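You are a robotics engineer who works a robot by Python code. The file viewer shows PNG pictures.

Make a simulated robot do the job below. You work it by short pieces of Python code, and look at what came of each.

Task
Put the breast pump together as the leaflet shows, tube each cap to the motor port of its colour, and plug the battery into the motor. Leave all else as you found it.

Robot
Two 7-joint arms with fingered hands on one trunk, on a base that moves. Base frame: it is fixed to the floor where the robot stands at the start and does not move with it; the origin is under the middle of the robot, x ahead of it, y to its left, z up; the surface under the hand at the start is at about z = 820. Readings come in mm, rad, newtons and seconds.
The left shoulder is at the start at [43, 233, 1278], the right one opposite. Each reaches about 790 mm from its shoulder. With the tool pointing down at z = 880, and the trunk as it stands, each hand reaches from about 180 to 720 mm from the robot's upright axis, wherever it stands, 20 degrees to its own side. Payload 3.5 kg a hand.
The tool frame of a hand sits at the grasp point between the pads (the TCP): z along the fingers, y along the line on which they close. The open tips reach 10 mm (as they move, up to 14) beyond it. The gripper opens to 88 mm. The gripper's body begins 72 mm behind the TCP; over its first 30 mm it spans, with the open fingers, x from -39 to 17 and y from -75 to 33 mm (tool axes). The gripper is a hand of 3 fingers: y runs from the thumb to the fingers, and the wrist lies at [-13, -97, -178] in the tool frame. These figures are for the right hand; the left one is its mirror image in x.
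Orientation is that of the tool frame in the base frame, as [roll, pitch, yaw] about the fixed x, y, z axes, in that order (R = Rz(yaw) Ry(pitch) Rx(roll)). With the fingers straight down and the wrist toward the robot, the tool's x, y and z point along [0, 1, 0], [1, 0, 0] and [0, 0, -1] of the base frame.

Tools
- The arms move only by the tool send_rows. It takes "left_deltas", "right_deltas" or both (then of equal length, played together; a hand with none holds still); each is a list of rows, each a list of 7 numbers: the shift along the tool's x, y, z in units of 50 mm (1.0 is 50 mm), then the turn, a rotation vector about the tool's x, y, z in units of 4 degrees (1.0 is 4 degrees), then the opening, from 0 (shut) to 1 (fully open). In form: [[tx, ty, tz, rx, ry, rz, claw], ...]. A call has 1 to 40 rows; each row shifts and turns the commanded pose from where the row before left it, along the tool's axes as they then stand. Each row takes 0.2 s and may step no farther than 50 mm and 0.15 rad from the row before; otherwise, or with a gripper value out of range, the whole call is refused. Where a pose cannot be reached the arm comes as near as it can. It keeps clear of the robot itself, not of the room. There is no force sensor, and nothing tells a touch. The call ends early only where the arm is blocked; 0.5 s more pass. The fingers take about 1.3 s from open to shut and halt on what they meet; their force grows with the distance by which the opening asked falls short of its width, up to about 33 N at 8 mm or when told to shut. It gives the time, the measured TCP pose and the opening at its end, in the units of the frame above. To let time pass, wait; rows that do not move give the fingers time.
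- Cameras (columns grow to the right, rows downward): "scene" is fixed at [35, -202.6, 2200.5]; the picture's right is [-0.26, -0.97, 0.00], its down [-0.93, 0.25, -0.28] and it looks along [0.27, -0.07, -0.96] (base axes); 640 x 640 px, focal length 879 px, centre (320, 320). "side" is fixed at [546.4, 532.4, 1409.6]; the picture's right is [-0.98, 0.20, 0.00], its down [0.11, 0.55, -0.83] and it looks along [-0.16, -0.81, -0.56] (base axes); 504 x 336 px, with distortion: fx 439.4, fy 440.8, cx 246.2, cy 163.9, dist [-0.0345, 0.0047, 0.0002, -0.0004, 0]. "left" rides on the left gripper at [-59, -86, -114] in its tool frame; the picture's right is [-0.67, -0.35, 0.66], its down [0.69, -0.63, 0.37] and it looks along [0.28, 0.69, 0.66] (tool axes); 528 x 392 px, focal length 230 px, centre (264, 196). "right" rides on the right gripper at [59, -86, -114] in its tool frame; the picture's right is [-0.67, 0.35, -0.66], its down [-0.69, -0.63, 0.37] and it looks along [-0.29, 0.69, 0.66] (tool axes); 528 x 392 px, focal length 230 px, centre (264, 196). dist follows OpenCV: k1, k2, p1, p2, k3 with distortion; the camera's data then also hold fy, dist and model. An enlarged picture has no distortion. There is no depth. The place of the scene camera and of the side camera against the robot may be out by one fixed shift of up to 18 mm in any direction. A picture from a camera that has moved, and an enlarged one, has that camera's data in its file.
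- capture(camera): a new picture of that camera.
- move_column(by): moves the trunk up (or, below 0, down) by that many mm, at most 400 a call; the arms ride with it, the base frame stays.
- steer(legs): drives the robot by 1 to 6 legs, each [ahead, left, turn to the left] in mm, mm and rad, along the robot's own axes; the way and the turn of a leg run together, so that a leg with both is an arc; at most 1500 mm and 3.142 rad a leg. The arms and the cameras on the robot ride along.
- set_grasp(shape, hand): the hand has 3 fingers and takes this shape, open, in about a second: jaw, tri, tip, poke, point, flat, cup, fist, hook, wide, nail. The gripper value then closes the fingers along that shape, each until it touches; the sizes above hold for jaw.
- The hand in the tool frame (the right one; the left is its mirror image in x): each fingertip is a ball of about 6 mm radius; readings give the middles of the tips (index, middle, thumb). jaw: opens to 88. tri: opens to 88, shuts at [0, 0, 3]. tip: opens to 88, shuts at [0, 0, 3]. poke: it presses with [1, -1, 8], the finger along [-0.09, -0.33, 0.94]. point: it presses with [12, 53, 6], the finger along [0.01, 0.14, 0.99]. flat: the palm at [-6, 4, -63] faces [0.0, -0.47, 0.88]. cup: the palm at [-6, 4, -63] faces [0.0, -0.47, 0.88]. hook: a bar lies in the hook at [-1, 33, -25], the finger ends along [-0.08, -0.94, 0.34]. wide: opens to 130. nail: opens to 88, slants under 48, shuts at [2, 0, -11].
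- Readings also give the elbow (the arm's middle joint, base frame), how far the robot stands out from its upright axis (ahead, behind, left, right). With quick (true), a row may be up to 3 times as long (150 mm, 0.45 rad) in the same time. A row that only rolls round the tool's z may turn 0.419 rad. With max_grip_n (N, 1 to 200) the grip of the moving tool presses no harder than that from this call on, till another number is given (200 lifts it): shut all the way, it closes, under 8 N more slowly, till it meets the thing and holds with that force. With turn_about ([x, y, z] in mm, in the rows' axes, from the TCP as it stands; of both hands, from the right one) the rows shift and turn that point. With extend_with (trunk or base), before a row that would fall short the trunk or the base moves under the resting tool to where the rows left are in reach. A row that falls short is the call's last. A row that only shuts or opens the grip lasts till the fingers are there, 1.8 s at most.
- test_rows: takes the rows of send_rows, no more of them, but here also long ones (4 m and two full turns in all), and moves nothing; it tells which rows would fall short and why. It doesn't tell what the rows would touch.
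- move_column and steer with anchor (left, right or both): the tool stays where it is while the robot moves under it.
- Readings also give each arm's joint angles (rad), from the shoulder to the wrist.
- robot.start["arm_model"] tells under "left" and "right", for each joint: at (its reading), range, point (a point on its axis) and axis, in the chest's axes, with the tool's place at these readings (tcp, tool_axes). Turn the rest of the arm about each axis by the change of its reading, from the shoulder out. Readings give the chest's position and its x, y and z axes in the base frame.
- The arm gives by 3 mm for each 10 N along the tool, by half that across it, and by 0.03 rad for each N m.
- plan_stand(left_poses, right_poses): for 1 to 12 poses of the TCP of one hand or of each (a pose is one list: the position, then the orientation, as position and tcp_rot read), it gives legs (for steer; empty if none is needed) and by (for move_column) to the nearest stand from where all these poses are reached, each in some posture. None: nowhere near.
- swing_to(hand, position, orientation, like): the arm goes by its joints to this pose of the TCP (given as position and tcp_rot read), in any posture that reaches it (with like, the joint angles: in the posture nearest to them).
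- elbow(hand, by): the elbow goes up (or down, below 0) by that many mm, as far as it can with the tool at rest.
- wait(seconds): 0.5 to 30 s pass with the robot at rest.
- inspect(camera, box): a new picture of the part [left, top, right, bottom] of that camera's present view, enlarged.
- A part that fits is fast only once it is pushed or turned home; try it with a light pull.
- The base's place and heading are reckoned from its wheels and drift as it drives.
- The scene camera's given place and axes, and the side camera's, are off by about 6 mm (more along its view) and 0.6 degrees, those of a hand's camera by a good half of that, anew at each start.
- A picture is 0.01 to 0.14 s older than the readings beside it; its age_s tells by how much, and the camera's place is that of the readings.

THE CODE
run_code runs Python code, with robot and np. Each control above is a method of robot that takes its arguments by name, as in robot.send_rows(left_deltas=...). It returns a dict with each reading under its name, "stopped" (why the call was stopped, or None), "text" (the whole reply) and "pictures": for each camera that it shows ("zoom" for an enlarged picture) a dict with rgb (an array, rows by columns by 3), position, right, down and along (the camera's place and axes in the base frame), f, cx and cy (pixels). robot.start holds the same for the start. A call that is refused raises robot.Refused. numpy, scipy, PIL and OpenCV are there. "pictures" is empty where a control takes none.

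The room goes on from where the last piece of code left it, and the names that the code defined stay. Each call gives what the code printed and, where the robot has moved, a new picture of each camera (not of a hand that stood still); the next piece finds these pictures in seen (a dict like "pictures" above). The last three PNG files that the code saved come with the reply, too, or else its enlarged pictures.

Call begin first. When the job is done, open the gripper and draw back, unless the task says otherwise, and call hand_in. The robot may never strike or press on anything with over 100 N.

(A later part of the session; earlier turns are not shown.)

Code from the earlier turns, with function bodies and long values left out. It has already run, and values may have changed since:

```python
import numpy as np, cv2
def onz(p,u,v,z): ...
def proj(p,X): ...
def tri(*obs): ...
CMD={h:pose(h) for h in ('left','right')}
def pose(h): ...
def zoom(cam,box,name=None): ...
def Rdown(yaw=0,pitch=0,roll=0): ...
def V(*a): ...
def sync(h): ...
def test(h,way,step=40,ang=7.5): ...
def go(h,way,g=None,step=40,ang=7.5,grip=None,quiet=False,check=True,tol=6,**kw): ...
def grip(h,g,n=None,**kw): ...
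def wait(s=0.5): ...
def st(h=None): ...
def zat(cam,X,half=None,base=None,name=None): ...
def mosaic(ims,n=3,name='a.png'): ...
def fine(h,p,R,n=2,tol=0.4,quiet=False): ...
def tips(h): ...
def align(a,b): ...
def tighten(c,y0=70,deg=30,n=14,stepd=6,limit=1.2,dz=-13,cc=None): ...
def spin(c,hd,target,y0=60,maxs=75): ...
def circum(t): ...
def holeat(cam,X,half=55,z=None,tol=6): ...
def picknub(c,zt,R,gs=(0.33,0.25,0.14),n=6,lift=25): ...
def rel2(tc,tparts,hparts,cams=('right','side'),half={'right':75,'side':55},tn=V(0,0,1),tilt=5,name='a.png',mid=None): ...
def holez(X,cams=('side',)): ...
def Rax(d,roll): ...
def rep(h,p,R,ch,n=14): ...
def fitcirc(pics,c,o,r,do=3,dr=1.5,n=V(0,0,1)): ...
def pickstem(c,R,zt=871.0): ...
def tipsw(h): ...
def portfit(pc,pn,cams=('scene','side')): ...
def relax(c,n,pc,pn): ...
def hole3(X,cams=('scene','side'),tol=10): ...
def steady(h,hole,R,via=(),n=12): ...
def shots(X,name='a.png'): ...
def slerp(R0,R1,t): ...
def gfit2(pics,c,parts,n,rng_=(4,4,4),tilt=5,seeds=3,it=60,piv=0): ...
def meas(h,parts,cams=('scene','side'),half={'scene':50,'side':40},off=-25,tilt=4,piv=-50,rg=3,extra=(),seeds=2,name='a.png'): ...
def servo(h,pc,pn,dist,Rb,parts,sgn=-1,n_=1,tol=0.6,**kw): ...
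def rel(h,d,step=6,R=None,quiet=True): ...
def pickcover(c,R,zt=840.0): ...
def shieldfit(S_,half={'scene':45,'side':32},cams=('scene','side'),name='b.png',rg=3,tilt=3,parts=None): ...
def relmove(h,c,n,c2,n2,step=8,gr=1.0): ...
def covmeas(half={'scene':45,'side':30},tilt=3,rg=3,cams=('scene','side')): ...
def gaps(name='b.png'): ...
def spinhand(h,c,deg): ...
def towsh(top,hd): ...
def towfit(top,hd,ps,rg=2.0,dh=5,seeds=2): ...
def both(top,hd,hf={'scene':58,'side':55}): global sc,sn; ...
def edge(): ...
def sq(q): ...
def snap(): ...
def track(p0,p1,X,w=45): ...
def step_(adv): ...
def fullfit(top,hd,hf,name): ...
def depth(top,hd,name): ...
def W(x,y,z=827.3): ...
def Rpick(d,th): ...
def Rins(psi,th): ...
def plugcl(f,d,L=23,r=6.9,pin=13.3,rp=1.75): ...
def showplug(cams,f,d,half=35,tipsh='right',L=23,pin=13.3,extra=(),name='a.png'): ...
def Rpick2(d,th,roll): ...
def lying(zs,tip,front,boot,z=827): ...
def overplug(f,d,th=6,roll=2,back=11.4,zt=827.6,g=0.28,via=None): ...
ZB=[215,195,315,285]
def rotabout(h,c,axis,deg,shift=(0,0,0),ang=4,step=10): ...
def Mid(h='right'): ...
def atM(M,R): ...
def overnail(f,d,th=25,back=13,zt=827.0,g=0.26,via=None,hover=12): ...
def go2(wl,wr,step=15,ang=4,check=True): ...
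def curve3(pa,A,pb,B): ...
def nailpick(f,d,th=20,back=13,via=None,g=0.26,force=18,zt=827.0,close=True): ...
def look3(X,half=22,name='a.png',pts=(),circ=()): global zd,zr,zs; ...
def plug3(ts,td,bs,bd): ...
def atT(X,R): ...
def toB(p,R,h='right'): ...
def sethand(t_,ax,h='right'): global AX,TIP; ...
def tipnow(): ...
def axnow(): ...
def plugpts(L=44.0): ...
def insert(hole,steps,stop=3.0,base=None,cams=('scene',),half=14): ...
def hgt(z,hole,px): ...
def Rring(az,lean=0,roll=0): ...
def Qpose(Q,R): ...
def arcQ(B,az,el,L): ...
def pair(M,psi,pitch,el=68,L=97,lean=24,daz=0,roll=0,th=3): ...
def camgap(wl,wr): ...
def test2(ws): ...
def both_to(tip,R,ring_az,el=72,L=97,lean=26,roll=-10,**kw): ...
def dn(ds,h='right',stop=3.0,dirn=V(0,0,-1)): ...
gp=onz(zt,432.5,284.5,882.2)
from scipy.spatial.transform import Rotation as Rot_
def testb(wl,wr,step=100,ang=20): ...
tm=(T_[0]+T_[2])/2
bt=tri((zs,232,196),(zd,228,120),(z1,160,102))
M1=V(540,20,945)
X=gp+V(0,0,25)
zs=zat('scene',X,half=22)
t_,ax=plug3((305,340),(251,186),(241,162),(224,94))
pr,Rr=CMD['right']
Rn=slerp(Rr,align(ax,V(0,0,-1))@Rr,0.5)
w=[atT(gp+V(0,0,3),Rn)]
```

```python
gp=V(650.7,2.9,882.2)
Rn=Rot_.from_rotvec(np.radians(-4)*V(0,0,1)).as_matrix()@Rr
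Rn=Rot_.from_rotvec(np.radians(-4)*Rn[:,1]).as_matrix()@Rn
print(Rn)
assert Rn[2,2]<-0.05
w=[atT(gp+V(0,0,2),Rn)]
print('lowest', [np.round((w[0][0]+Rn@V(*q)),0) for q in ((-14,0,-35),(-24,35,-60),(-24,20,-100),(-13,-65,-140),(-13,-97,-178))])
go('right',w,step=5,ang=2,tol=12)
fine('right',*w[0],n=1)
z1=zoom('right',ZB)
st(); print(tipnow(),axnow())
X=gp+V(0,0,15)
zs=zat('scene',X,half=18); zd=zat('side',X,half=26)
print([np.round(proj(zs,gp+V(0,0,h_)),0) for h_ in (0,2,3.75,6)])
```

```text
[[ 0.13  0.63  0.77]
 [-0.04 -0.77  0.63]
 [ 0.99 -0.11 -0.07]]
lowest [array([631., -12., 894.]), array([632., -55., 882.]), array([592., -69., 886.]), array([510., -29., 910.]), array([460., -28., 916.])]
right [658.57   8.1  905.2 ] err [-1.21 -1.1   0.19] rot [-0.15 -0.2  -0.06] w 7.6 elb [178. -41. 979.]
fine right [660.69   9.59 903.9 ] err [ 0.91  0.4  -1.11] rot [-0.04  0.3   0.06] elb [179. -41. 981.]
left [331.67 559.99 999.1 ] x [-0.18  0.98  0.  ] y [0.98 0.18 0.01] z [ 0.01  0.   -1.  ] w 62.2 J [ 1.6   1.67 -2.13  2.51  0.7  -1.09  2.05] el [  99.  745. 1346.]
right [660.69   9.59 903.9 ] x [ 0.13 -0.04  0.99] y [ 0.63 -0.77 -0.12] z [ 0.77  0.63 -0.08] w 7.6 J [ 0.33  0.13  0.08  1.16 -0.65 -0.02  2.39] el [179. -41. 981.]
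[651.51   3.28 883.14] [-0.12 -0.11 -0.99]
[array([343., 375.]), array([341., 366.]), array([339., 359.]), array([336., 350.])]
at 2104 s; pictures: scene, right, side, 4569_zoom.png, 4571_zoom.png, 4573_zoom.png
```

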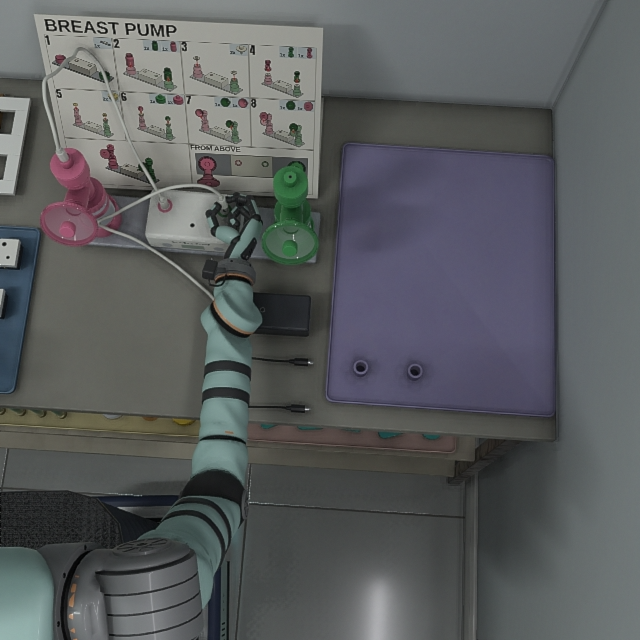

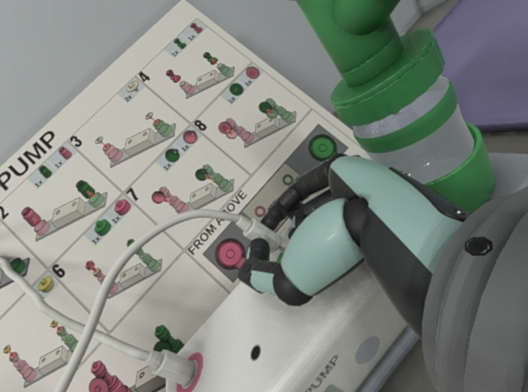

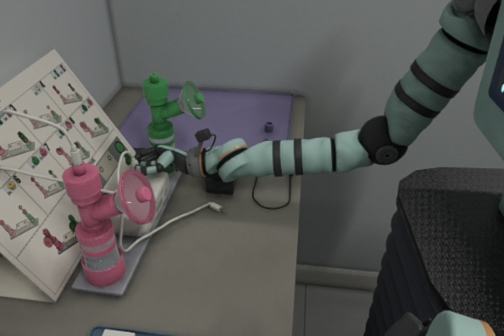

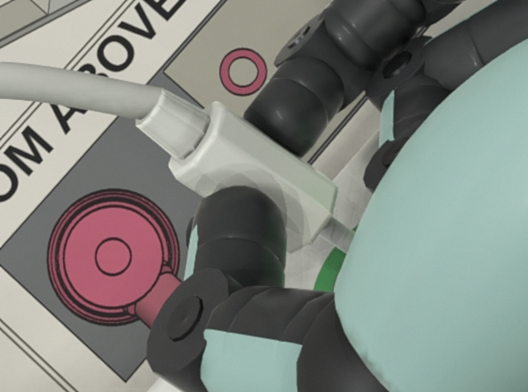

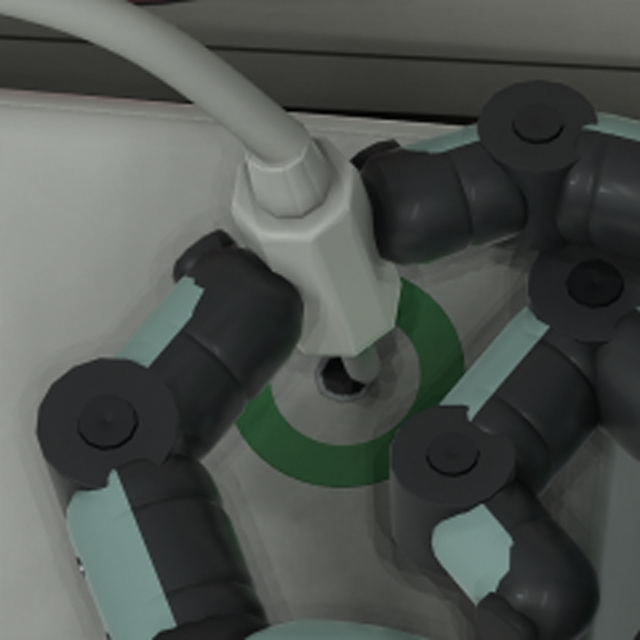

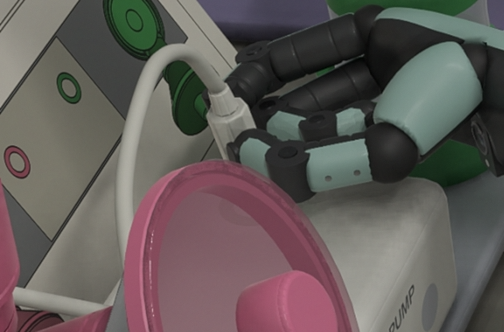

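```python
bt=tri((zs,279,152),(zd,218,92)); print(bt)
for z in (884,885,886):
    e=onz(zs,363,366,z); print(e,np.linalg.norm(e-bt[0]))
e=onz(zs,363,366,885.0)
ax=(e-bt[0])/np.linalg.norm(e-bt[0]); print(ax)
hole=onz(zs,343,376,882.2); print(hole)
dv=hole-ax*0/1-e; dv[2]=0
dv=dv-ax*np.array([1,1,0])*2.5
print(dv)
pc,Rc=CMD['right']
go('right',[(pc+dv+V(0,0,0.3),Rc)],step=2,tol=12)
zs=zat('scene',X,half=18); zd=zat('side',X,half=26)
```

```text
(array([655.81,   5.22, 925.05]), array([0.39, 0.39]))
[650.99   0.69 884.  ] 41.579128618035476
[650.56   0.55 885.  ] 40.66139549615717
[650.14   0.41 886.  ] 39.752742240367844
[-0.13 -0.11 -0.98]
[650.54   2.85 882.2 ]
[0.3  2.59 0.  ]
right [661.41  11.44 905.4 ] err [ 0.42 -0.74  1.2 ] rot [-0.15 -0.02  0.07] w 7.2 elb [179. -39. 980.]
at 2105 s; pictures: scene, side, 4577_zoom.png, 4579_zoom.png
```

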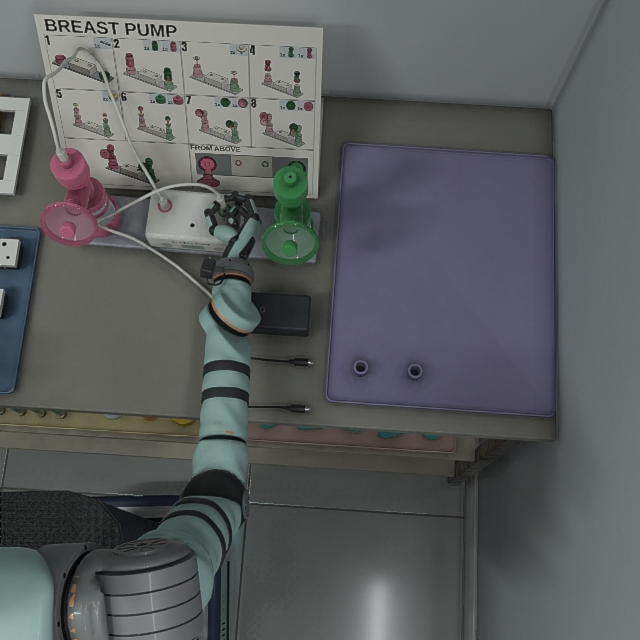

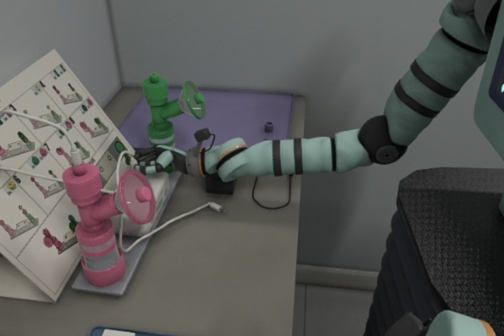

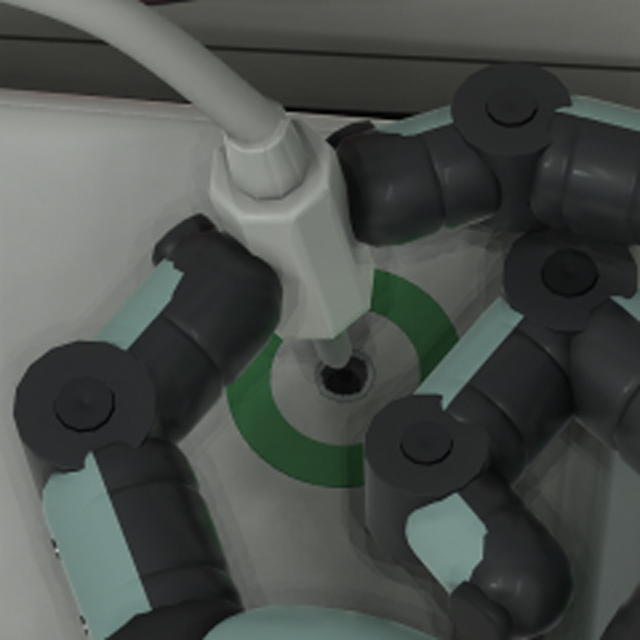

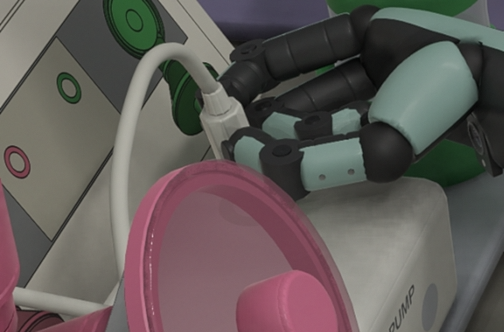

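```python
B0=(CMD['right'][0].copy(),CMD['right'][1].copy()); P0=pose('right')[0].copy()
dn([3,6],dirn=ax,stop=3.5)
z1=zat('scene',X,half=18)
pc,Rc=CMD['right']
hz=V(ax[0],ax[1],0)
go('right',[(pc+hz*16+V(0,0,-2),Rc)],step=2,tol=12)
zs=zat('scene',X,half=18); zd=zat('side',X,half=26)
print(tips('right'))
```

```text
cmd 3.0 got 3.5 lag -0.5 lat [-0.92 -0.51  0.18]
cmd 6.0 got 5.7 lag 0.3 lat [-1.01 -0.71  0.21]
right [658.62   8.54 898.2 ] err [ 0.47 -1.11  1.91] rot [-0.14 -0.08  0.12] w 7.2 elb [177. -41. 980.]
[[  2.9   9.6  -9.6]
 [ -7.3  -1.9 -50.7]
 [  2.  -12.  -12.1]]
at 2110 s; pictures: scene, right, side, 4584_zoom.png, 4587_zoom.png, 4589_zoom.png
```

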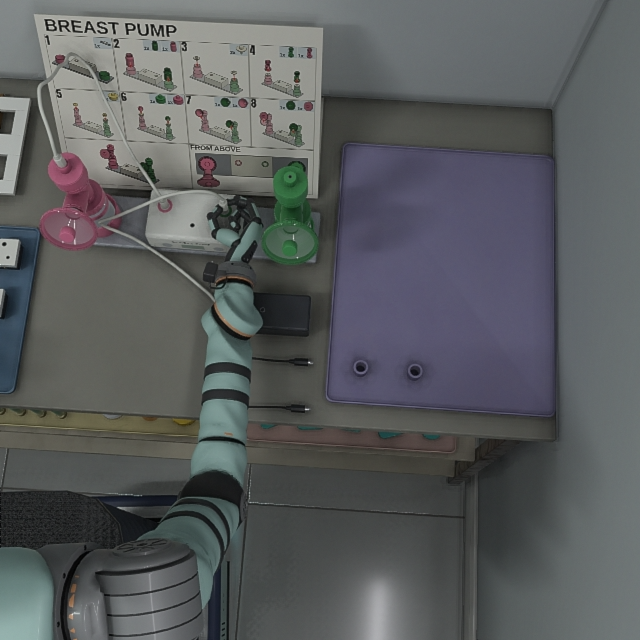

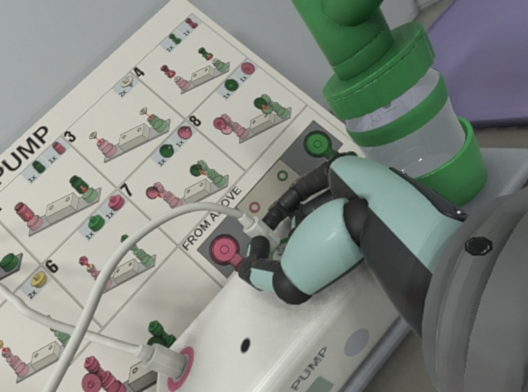

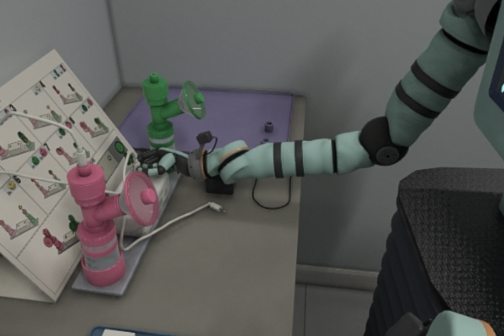

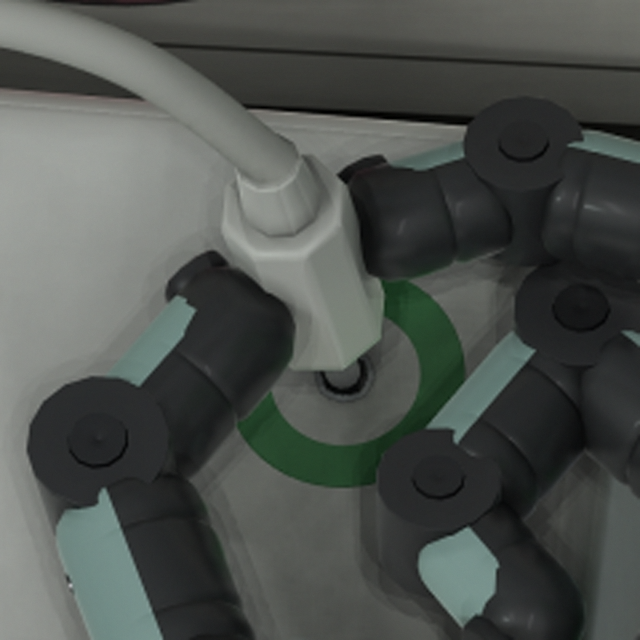

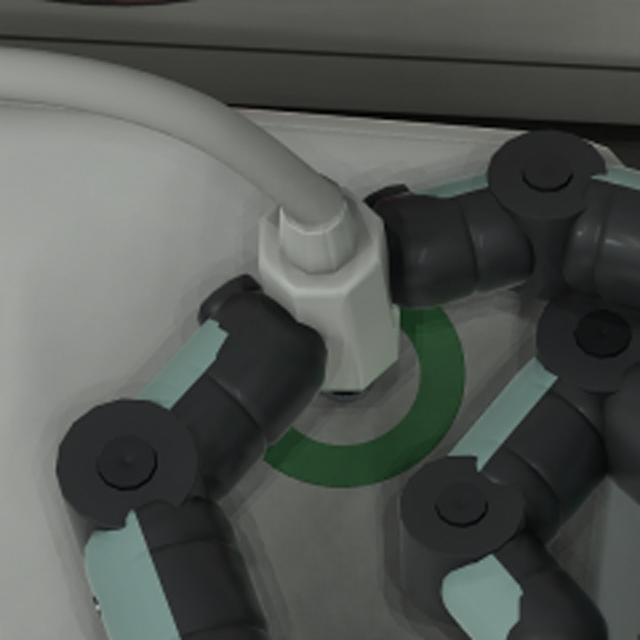

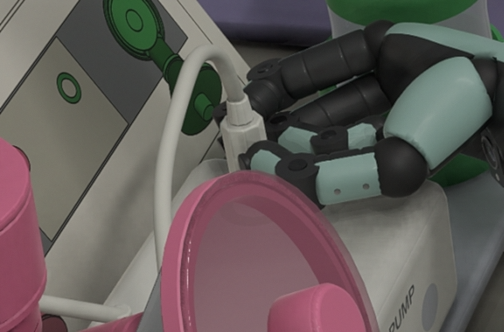

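```python
bt=tri((zs,312,212),(zd,236,100)); print(bt, bt[0]-hole)
pr,Rr=pose('right'); pc,Rc=CMD['right']
off=(hole-bt[0])*V(1,1,0)*0.5
Mc=pc+Rc@tm
Rn=Rot_.from_rotvec(np.radians(-8)*Rc[:,1]).as_matrix()@Rc
Rn=Rot_.from_rotvec(np.radians(-3)*Rn[:,2]).as_matrix()@Rn
print(Rn,off)
go('right',[(Mc+off+V(0,0,-1.0)-Rn@tm,Rn)],step=2,ang=2,tol=12)
zs=zat('scene',X,half=18); zd=zat('side',X,half=26)
print(tips('right'))
```

```text
(array([651.81,   2.09, 920.39]), array([0.45, 0.45])) [ 1.27 -0.76 38.19]
[[ 0.21  0.64  0.74]
 [ 0.09 -0.77  0.63]
 [ 0.97 -0.06 -0.22]] [-0.64  0.38 -0.  ]
right [656.6    8.56 895.8 ] err [-0.43 -1.13  2.03] rot [ 0.11 -0.2   0.06] w 6.5 elb [181. -72. 986.]
[[  2.6   8.1  -9.5]
 [ -7.3  -1.9 -50.7]
 [  2.8 -11.1 -11.7]]
at 2112 s; pictures: scene, right, side, 4594_zoom.png, 4596_zoom.png
```

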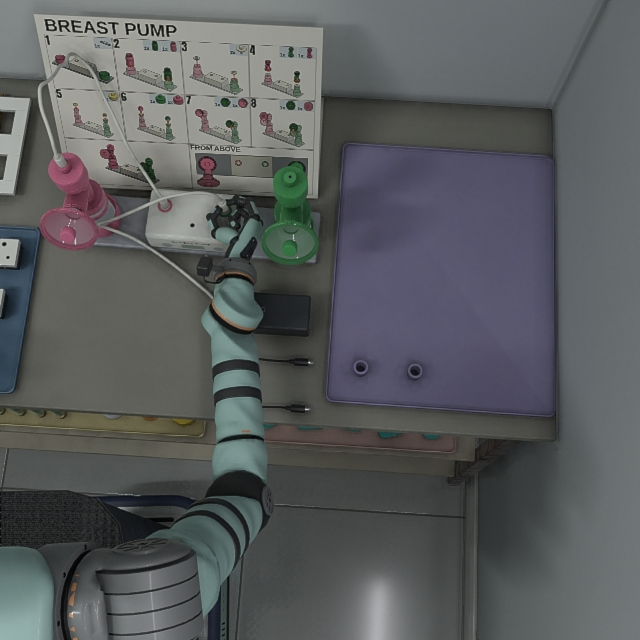

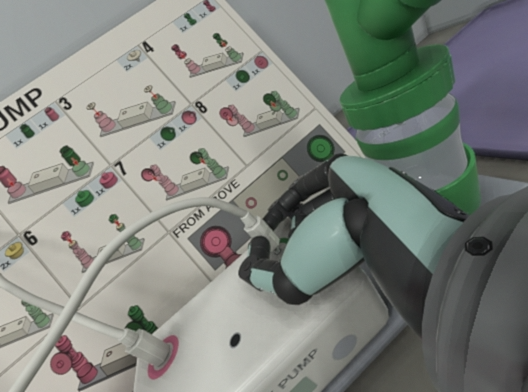

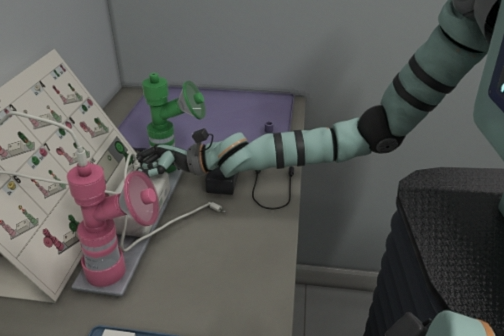

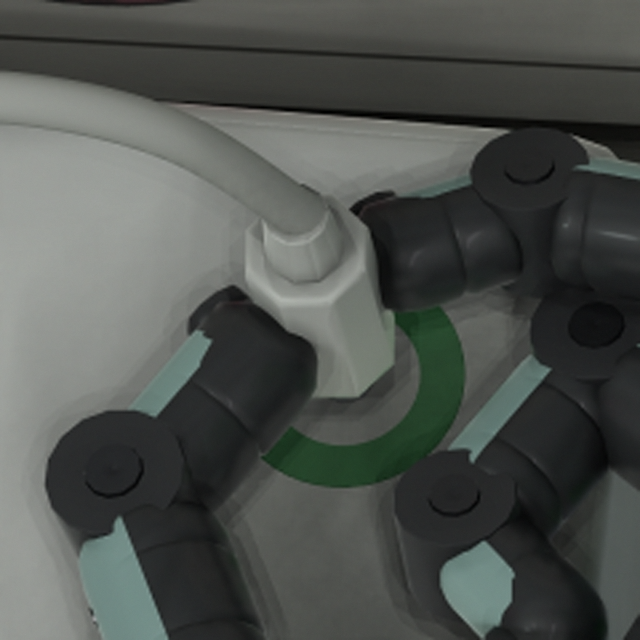

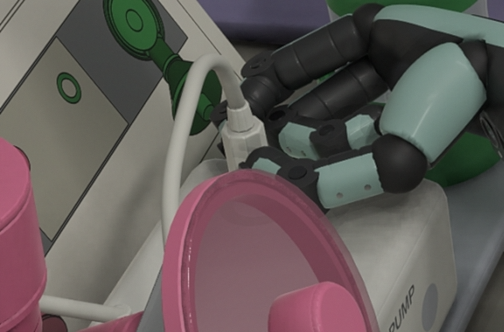

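```python
print(tri((zs,297,220),(zd,238,104)))
B0=(CMD['right'][0].copy(),CMD['right'][1].copy()); P0=pose('right')[0].copy()
dn([3,6,9,11.5],stop=6)
zs=zat('scene',X,half=18); zd=zat('side',X,half=26)
print(tips('right'))
```

```text
(array([650.88,   3.5 , 919.98]), array([0.29, 0.29]))
cmd 3.0 got 2.4 lag 0.6 lat [-0.48  0.15  0.  ]
cmd 6.0 got 3.2 lag 2.8 lat [ 1.14 -0.23  0.  ]
cmd 9.0 got 3.8 lag 5.2 lat [-0.05  1.04  0.  ]
cmd 11.5 got 4.4 lag 7.1 lat [-0.19 -0.07  0.  ]
stop
[[  2.6   8.1  -9.5]
 [ -7.5  -3.3 -50.4]
 [  1.8 -11.  -12.3]]
at 2115 s; pictures: scene, right, side, 4603_zoom.png, 4605_zoom.png
```

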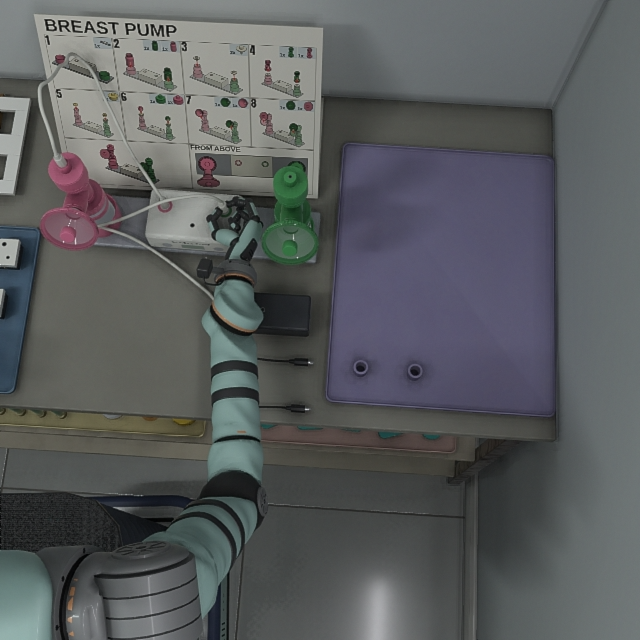

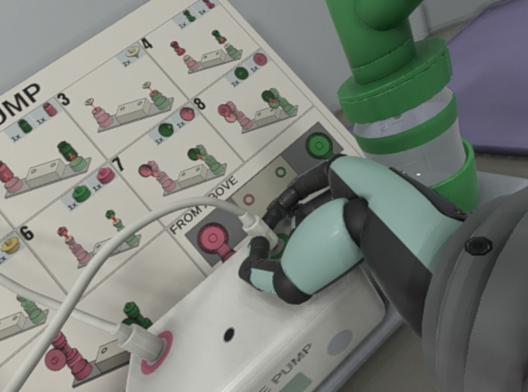

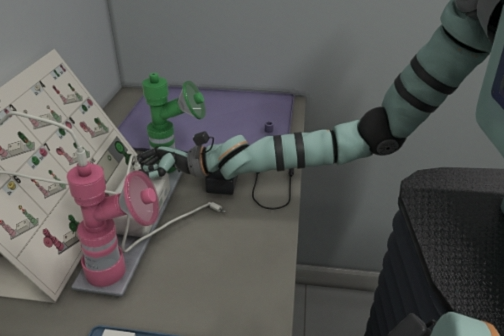

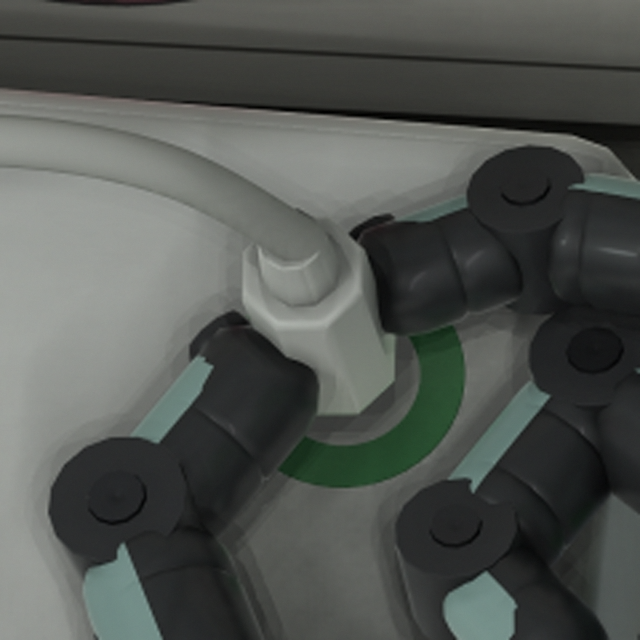

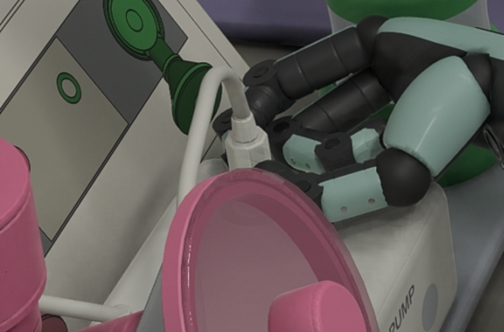

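```python
bt=tri((zs,292,243),(zd,241,116)); print(bt,bt[0]-hole)
dn([7,3.5],stop=9)
grip('right',0.22,n=5)
pr,Rr=pose('right'); sync('right')
Mc=pr+Rr@V(2.2,-1.5,-10.5)
Rn=Rins(40,22)
print(Mc)
Mn=V(Mc[0],Mc[1],Mc[2]+4.5)
go('right',[(Mn-Rn@V(2.2,-1.5,-10.5),Rn)],step=3,ang=3,tol=12)
wait(0.5)
zs=zat('scene',X,half=18); zd=zat('side',X,half=26); z1=zoom('right',ZB)
print(tips('right'))
```

```text
(array([650.14,   4.34, 916.13]), array([0.33, 0.33])) [-0.4   1.49 33.93]
cmd 7.0 got 4.2 lag 2.8 lat [ 0.1  -0.28  0.  ]
cmd 3.5 got 5.2 lag -1.7 lat [0.41 0.04 0.  ]
right [655.37   8.12 893.4 ] err [-1.66 -1.57  3.13] rot [-0.1  -0.17  0.03] w 19.5 elb [180. -68. 983.]
[647.06   2.82 897.89]
right [656.67   6.57 894.2 ] err [ 1.82 -0.83 -2.21] rot [ 0.29 -0.07  0.24] w 19.5 elb [ 194. -111. 1002.]
[[  2.1  16.5  -9.8]
 [ -7.4  -3.6 -39.4]
 [  1.5 -17.  -11.7]]
at 2120 s; pictures: scene, right, side, 4614_zoom.png, 4616_zoom.png, 4617_zoom.png
```

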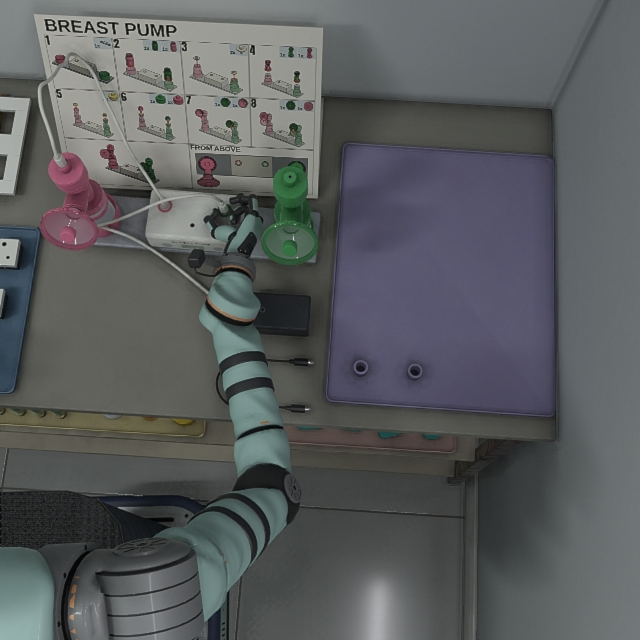

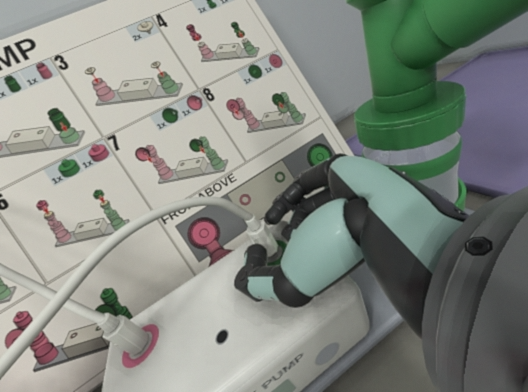

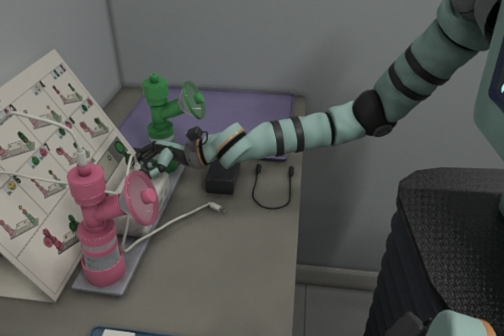

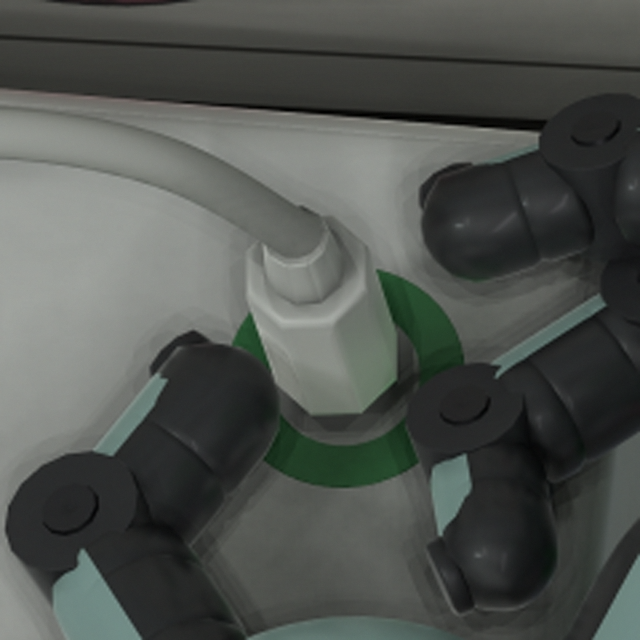

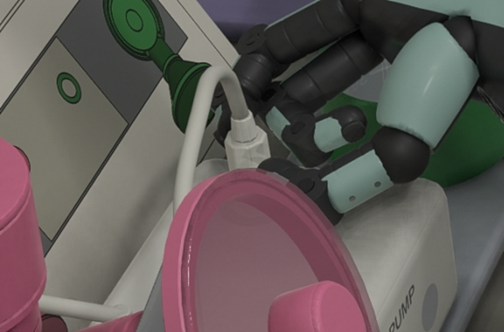

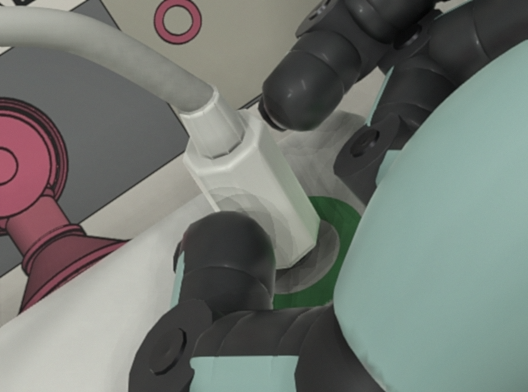

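```python
Mi=onz(zs,348,312,900.0); print(Mi, pose('right')[0]+pose('right')[1]@V(1.8,-0.3,-10.7))
dv=(V(hole[0],hole[1]+0.5,900)-Mi)+V(0,0,2.0)
pc,Rc=CMD['right']
dv=dv+Rc[:,1]*V(1,1,0)*1.0   # the shut pinch lies about 1 mm to the thumb side
print(dv)
go('right',[(pc+dv,Rc)],step=2,tol=12)
grip('right',0,n=5); grip('right',0,n=18)
B0=(CMD['right'][0].copy(),CMD['right'][1].copy()); P0=pose('right')[0].copy()
z0=zat('scene',X,half=18)
dn([3,6,9],stop=6)
zs=zat('scene',X,half=18); zd=zat('side',X,half=26); z1=zoom('right',ZB)
print(tips('right'))
```

```text
[649.82   0.44 900.  ] [648.93   0.95 899.84]
[1.36 2.15 2.  ]
right [658.51   9.45 896.3 ] err [ 2.29 -0.09 -2.11] rot [ 0.29 -0.07  0.24] w 19.5 elb [ 191. -110. 1000.]
right [658.61   9.17 896.1 ] err [ 2.39 -0.37 -2.31] rot [ 0.29 -0.07  0.24] w 8.4 elb [ 191. -110. 1000.]
right [658.85   9.68 896.4 ] err [ 2.63  0.14 -2.01] rot [ 0.33 -0.11  0.24] w 6.6 elb [ 191. -110. 1000.]
cmd 3.0 got 0.2 lag 2.8 lat [-1.45 -1.9   0.  ]
cmd 6.0 got 1.9 lag 4.1 lat [-2.42 -0.97  0.  ]
cmd 9.0 got 6.3 lag 2.7 lat [-1.67 -0.38  0.  ]
[[  3.3   8.2 -10. ]
 [ -7.1  -2.4 -49.3]
 [  2.9 -10.8 -12.4]]
at 2125 s; pictures: scene, right, side, 4628_zoom.png, 4630_zoom.png, 4631_zoom.png
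```

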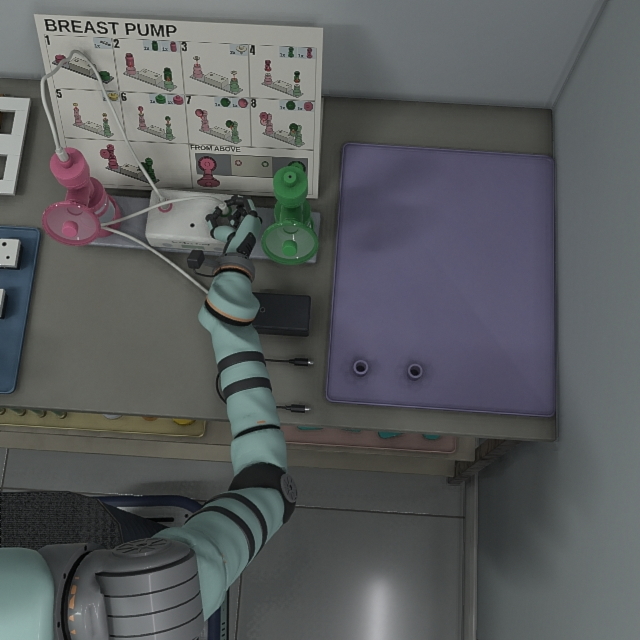

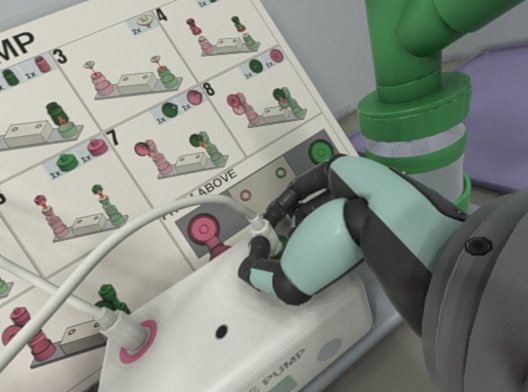

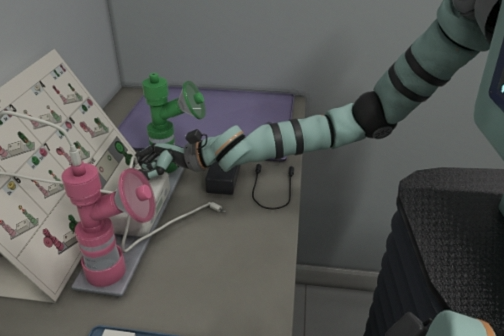

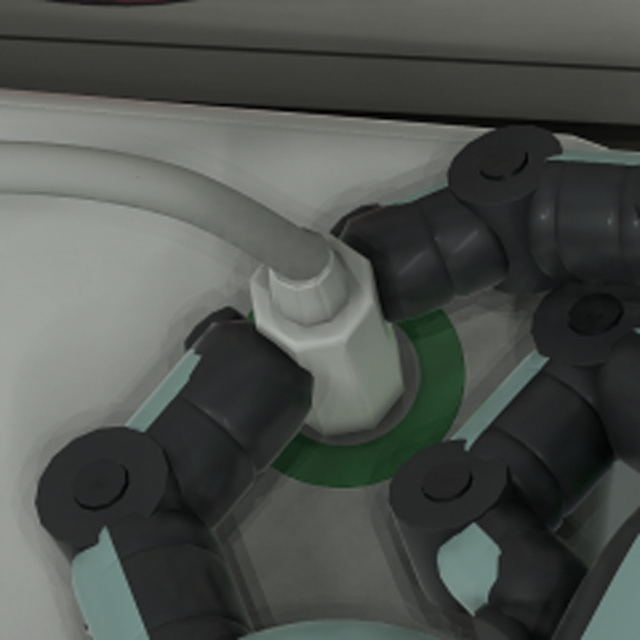

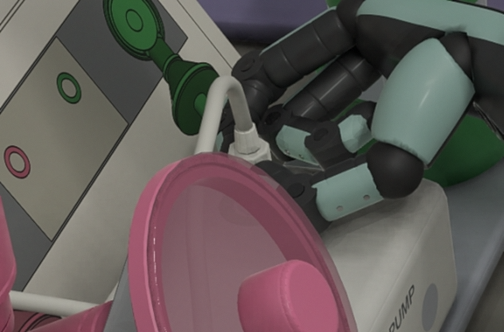

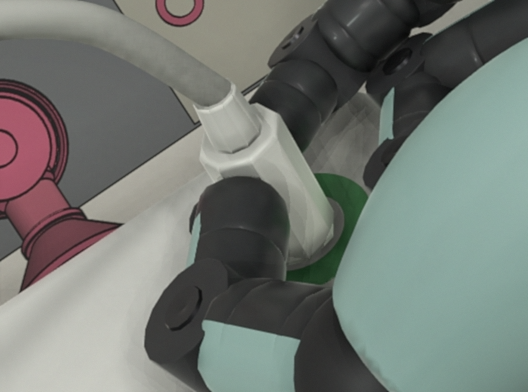

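```python
bt=tri((zs,302,266),(zd,245,129)); print(bt,bt[0]-hole)
dn([11.5],stop=8)
za=zat('scene',X,half=18)
dn([7,4,1.5],stop=8)
zb=zat('scene',X,half=18); zbd=zat('side',X,half=26)
dn([4.5],stop=8)
grip('right',0.28)
pc,Rc=CMD['right']
go('right',[(pc-Rc[:,2]*30+V(0,0,5),Rc),(pc-Rc[:,2]*75+V(-15,0,15),Rc)],step=12,tol=14)
zs=zat('scene',X,half=18); zd=zat('side',X,half=26)
mosaic([za['rgb'],zb['rgb'],zs['rgb']],n=3)
```

```text
(array([649.88,   3.86, 911.02]), array([0.22, 0.22])) [-0.66  1.01 28.82]
cmd 11.5 got 6.2 lag 5.3 lat [-1.29 -0.25  0.  ]
cmd 7.0 got 6.4 lag 0.6 lat [-0.28 -0.1   0.  ]
cmd 4.0 got 5.4 lag -1.4 lat [-2.   -1.24  0.  ]
cmd 1.5 got 4.0 lag -2.5 lat [-1.32 -0.47  0.  ]
cmd 4.5 got 4.0 lag 0.5 lat [-0.98 -0.24  0.  ]
right [656.56   8.97 891.8 ] err [ 0.34 -0.57 -2.11] rot [ 0.29 -0.07  0.24] w 25.4 elb [ 188. -109.  998.]
right [587.44 -35.08 933.  ] err [-0.51  0.07 -4.01] rot [ 0.29 -0.07  0.24] w 25.3 elb [ 127. -177. 1009.]
at 2132 s; pictures: scene, right, side, a.png
```

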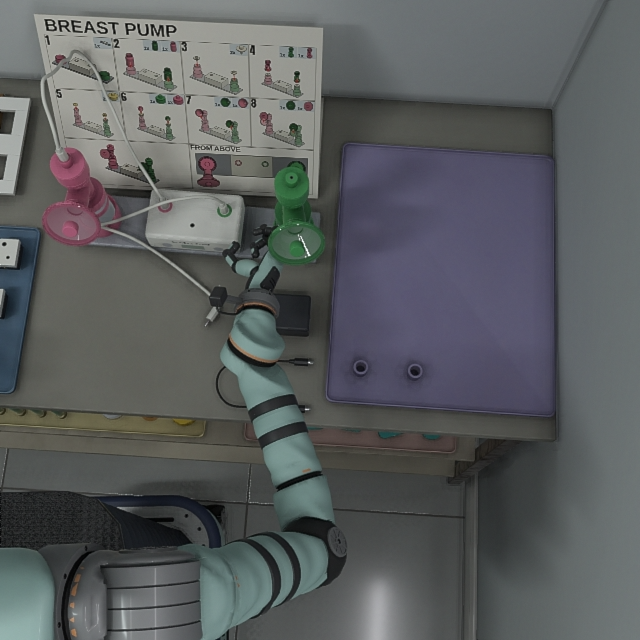

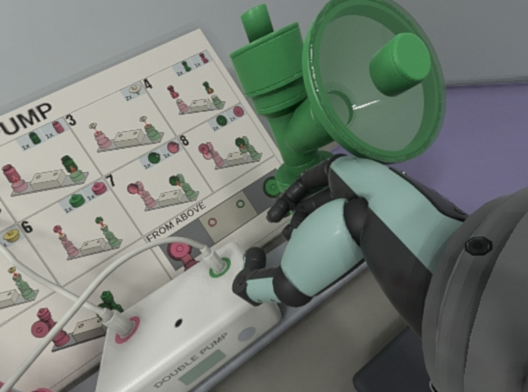

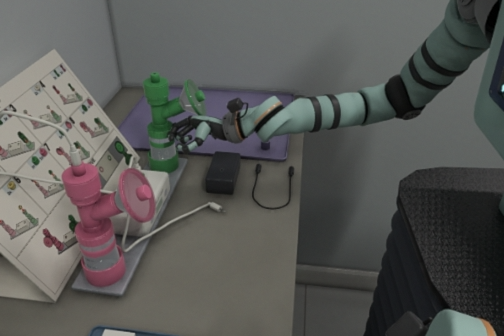

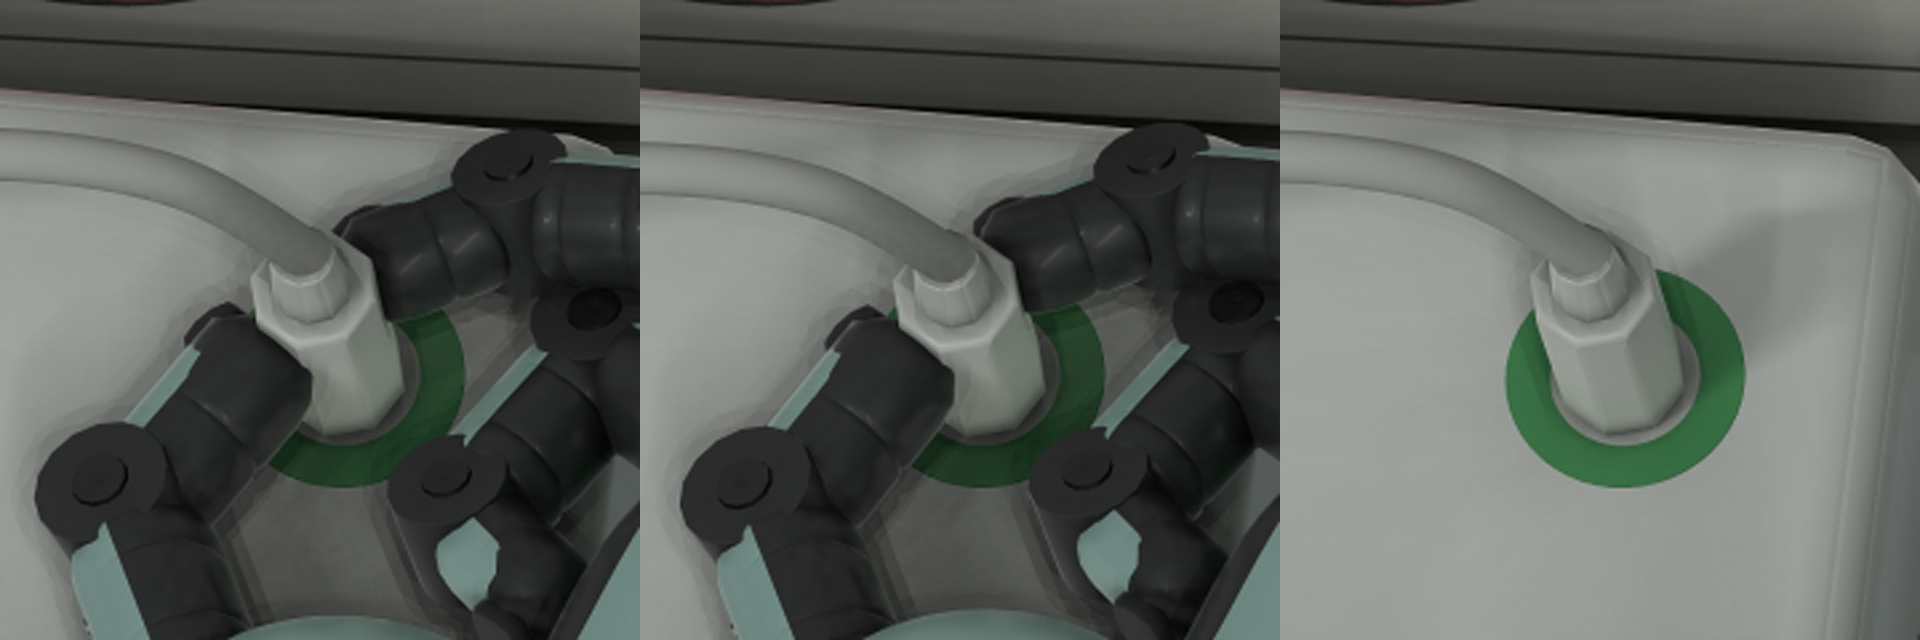

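```python
sync('right')
pc,Rc=CMD['right']
go('right',[(pc+V(-5,35,-6),Rc),(pc+V(-60,55,0),Rc)],step=10,tol=14)
pc,Rc=CMD['right']
w=[(V(470,10,975),slerp(Rc,Rdown(0),0.5)),(V(420,-60,1010),Rdown(0))]
print(test('right',w))
go('right',w,step=25,ang=6,tol=14)
wait(1.0); st()
zs=zat('scene',V(560,100,850),half=130)
zg=zat('scene',V(600,-110,1000),half=60)
zd=zat('side',V(560,100,900),half=130)
```

```text
right [527.4  19.  934.2] err [-0.04 -0.91  1.2 ] rot [0. 0. 0.] w 25.3 elb [  80. -145.  986.]
every row is in reach
right [ 421.71  -60.38 1011.5 ] err [ 1.71 -0.38  1.5 ] rot [-0.   -0.09 -0.2 ] w 25.3 elb [ 155. -305. 1229.]
left [330.54 559.59 998.8 ] x [-0.18  0.98  0.  ] y [0.98 0.18 0.01] z [ 0.  0. -1.] w 62.2 J [ 1.6   1.67 -2.12  2.5   0.7  -1.08  2.04] el [  99.  744. 1347.]
right [ 421.68  -60.28 1011.6 ] x [ 0.  1. -0.] y [ 1. -0.  0.] z [ 0. -0. -1.] w 25.3 J [ 0.36  1.48 -0.55  2.38  1.13 -1.38  1.6 ] el [ 155. -305. 1229.]
at 2139 s; pictures: scene, right, side, 4659_zoom.png, 4661_zoom.png, 4663_zoom.png
```

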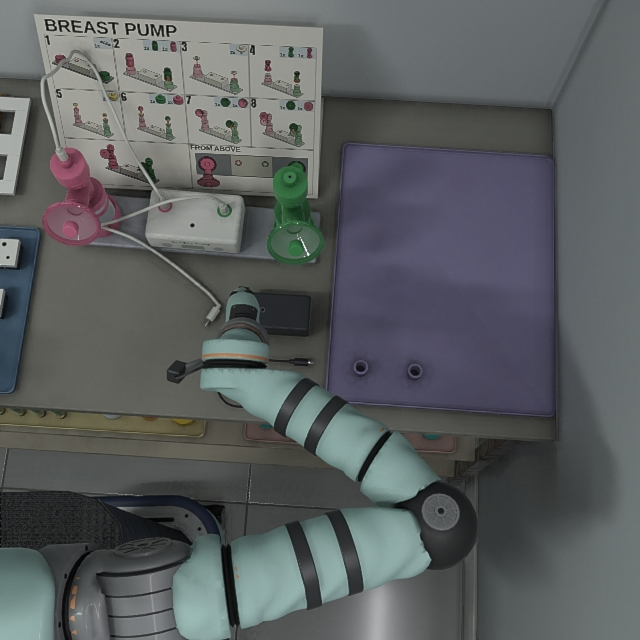

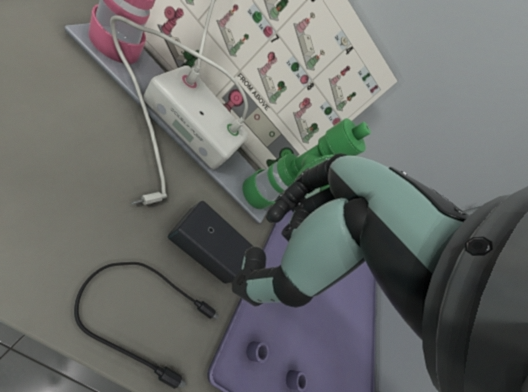

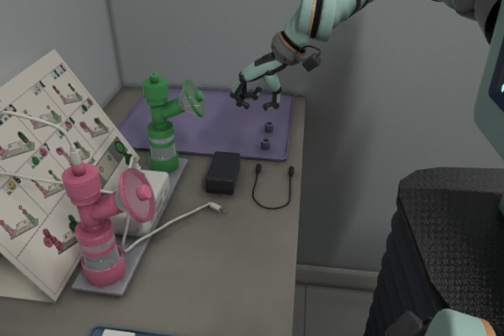

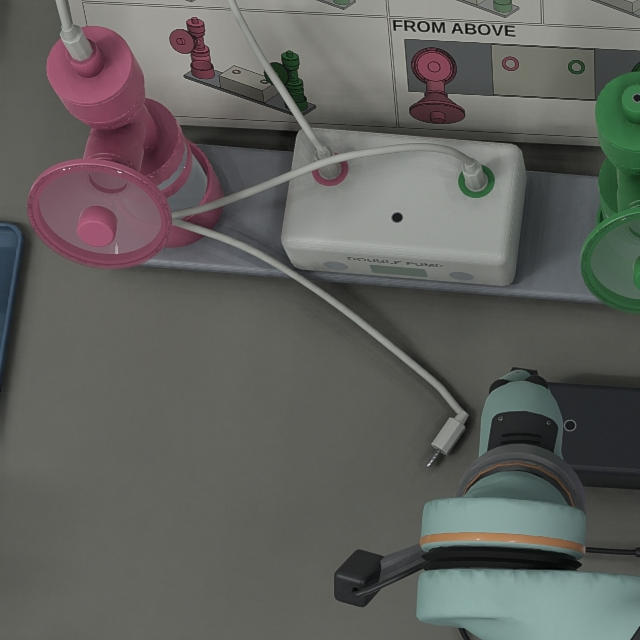

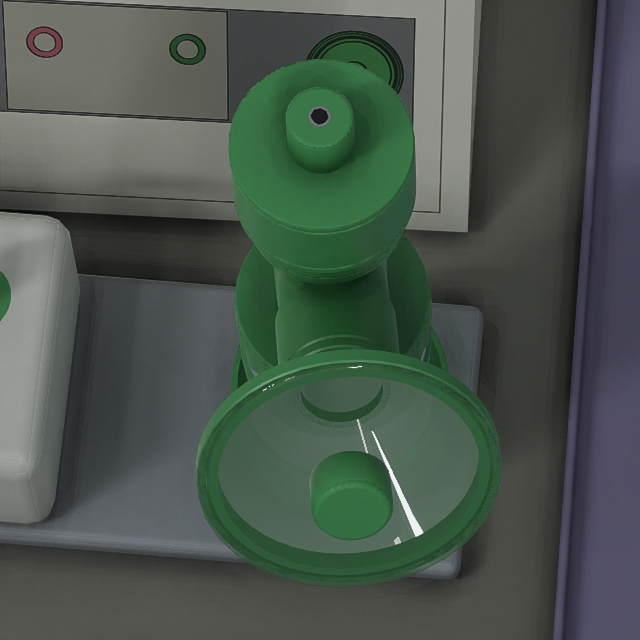

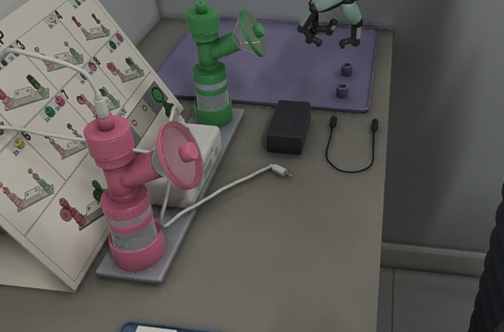

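```python
X=V(478,25,835)
zs=zat('scene',X,half=30); zd=zat('side',X,half=30); zr=zat('right',X,half=40)
print(onz(zg,319,116,1053.9))
```

```text
[ 634.9  -109.06 1053.9 ]
at 2139 s; pictures: 4666_zoom.png, 4668_zoom.png, 4670_zoom.png
```

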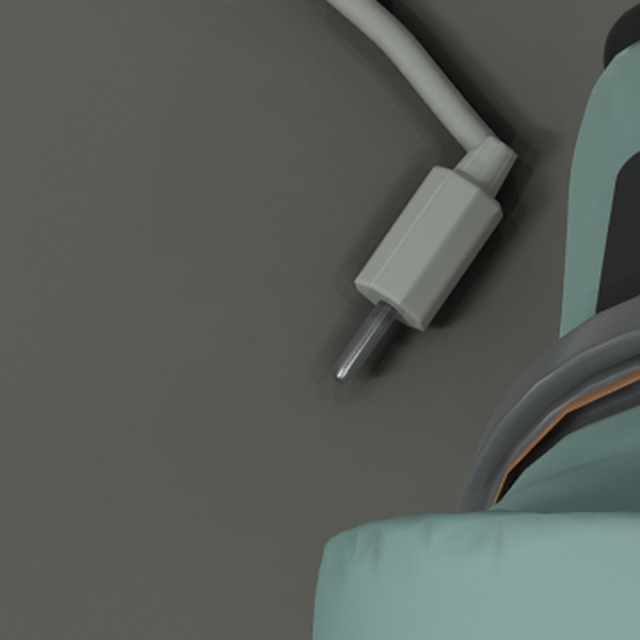

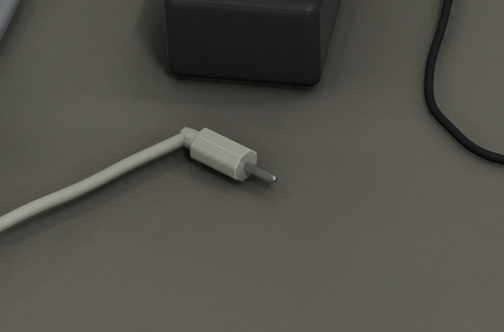

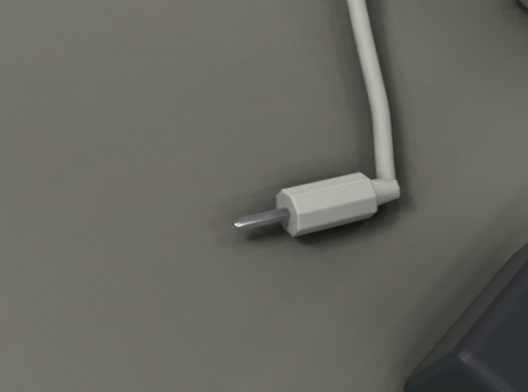

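```python
f,d=lying(zs,(340,379),(392,303),(503,148))
Mp=f-d*11.5
# reversed pinch: treat the plug as pointing the other way
fr=Mp-d*11.5; dr=-d
Rp=Rpick(dr,0); print(Rp,Mp)
dn_=V(np.cos(np.radians(245)),np.sin(np.radians(245)),0)
Rq=Rpick(-dn_,0)
print(test('right',[(Mp+V(0,0,40),Rp),(Mp+V(0,0,-11),Rp),(V(450,30,822),slerp(Rp,Rq,0.5)),(V(425,45,818),Rq),(V(425,45,900),Rq)]))
print('thumb side',[np.round(Mp+V(0,0,-11)+Rp@V(*q)) for q in ((0,-42,-20),(0,-57,-55),(59,-86,-114))])
```

```text
f [483.26  15.71 827.  ] d [-0.88  0.48  0.  ] len 43.342815682488705 pin 14.057607928282978
[[-0.88  0.48  0.  ]
 [ 0.48  0.88 -0.  ]
 [-0.   -0.   -1.  ]] [493.33  10.17 827.  ]
every row is in reach
thumb side [array([473., -27., 836.]), array([466., -40., 871.]), array([400., -37., 930.])]
at 2139 s; pictures: scene, side
```

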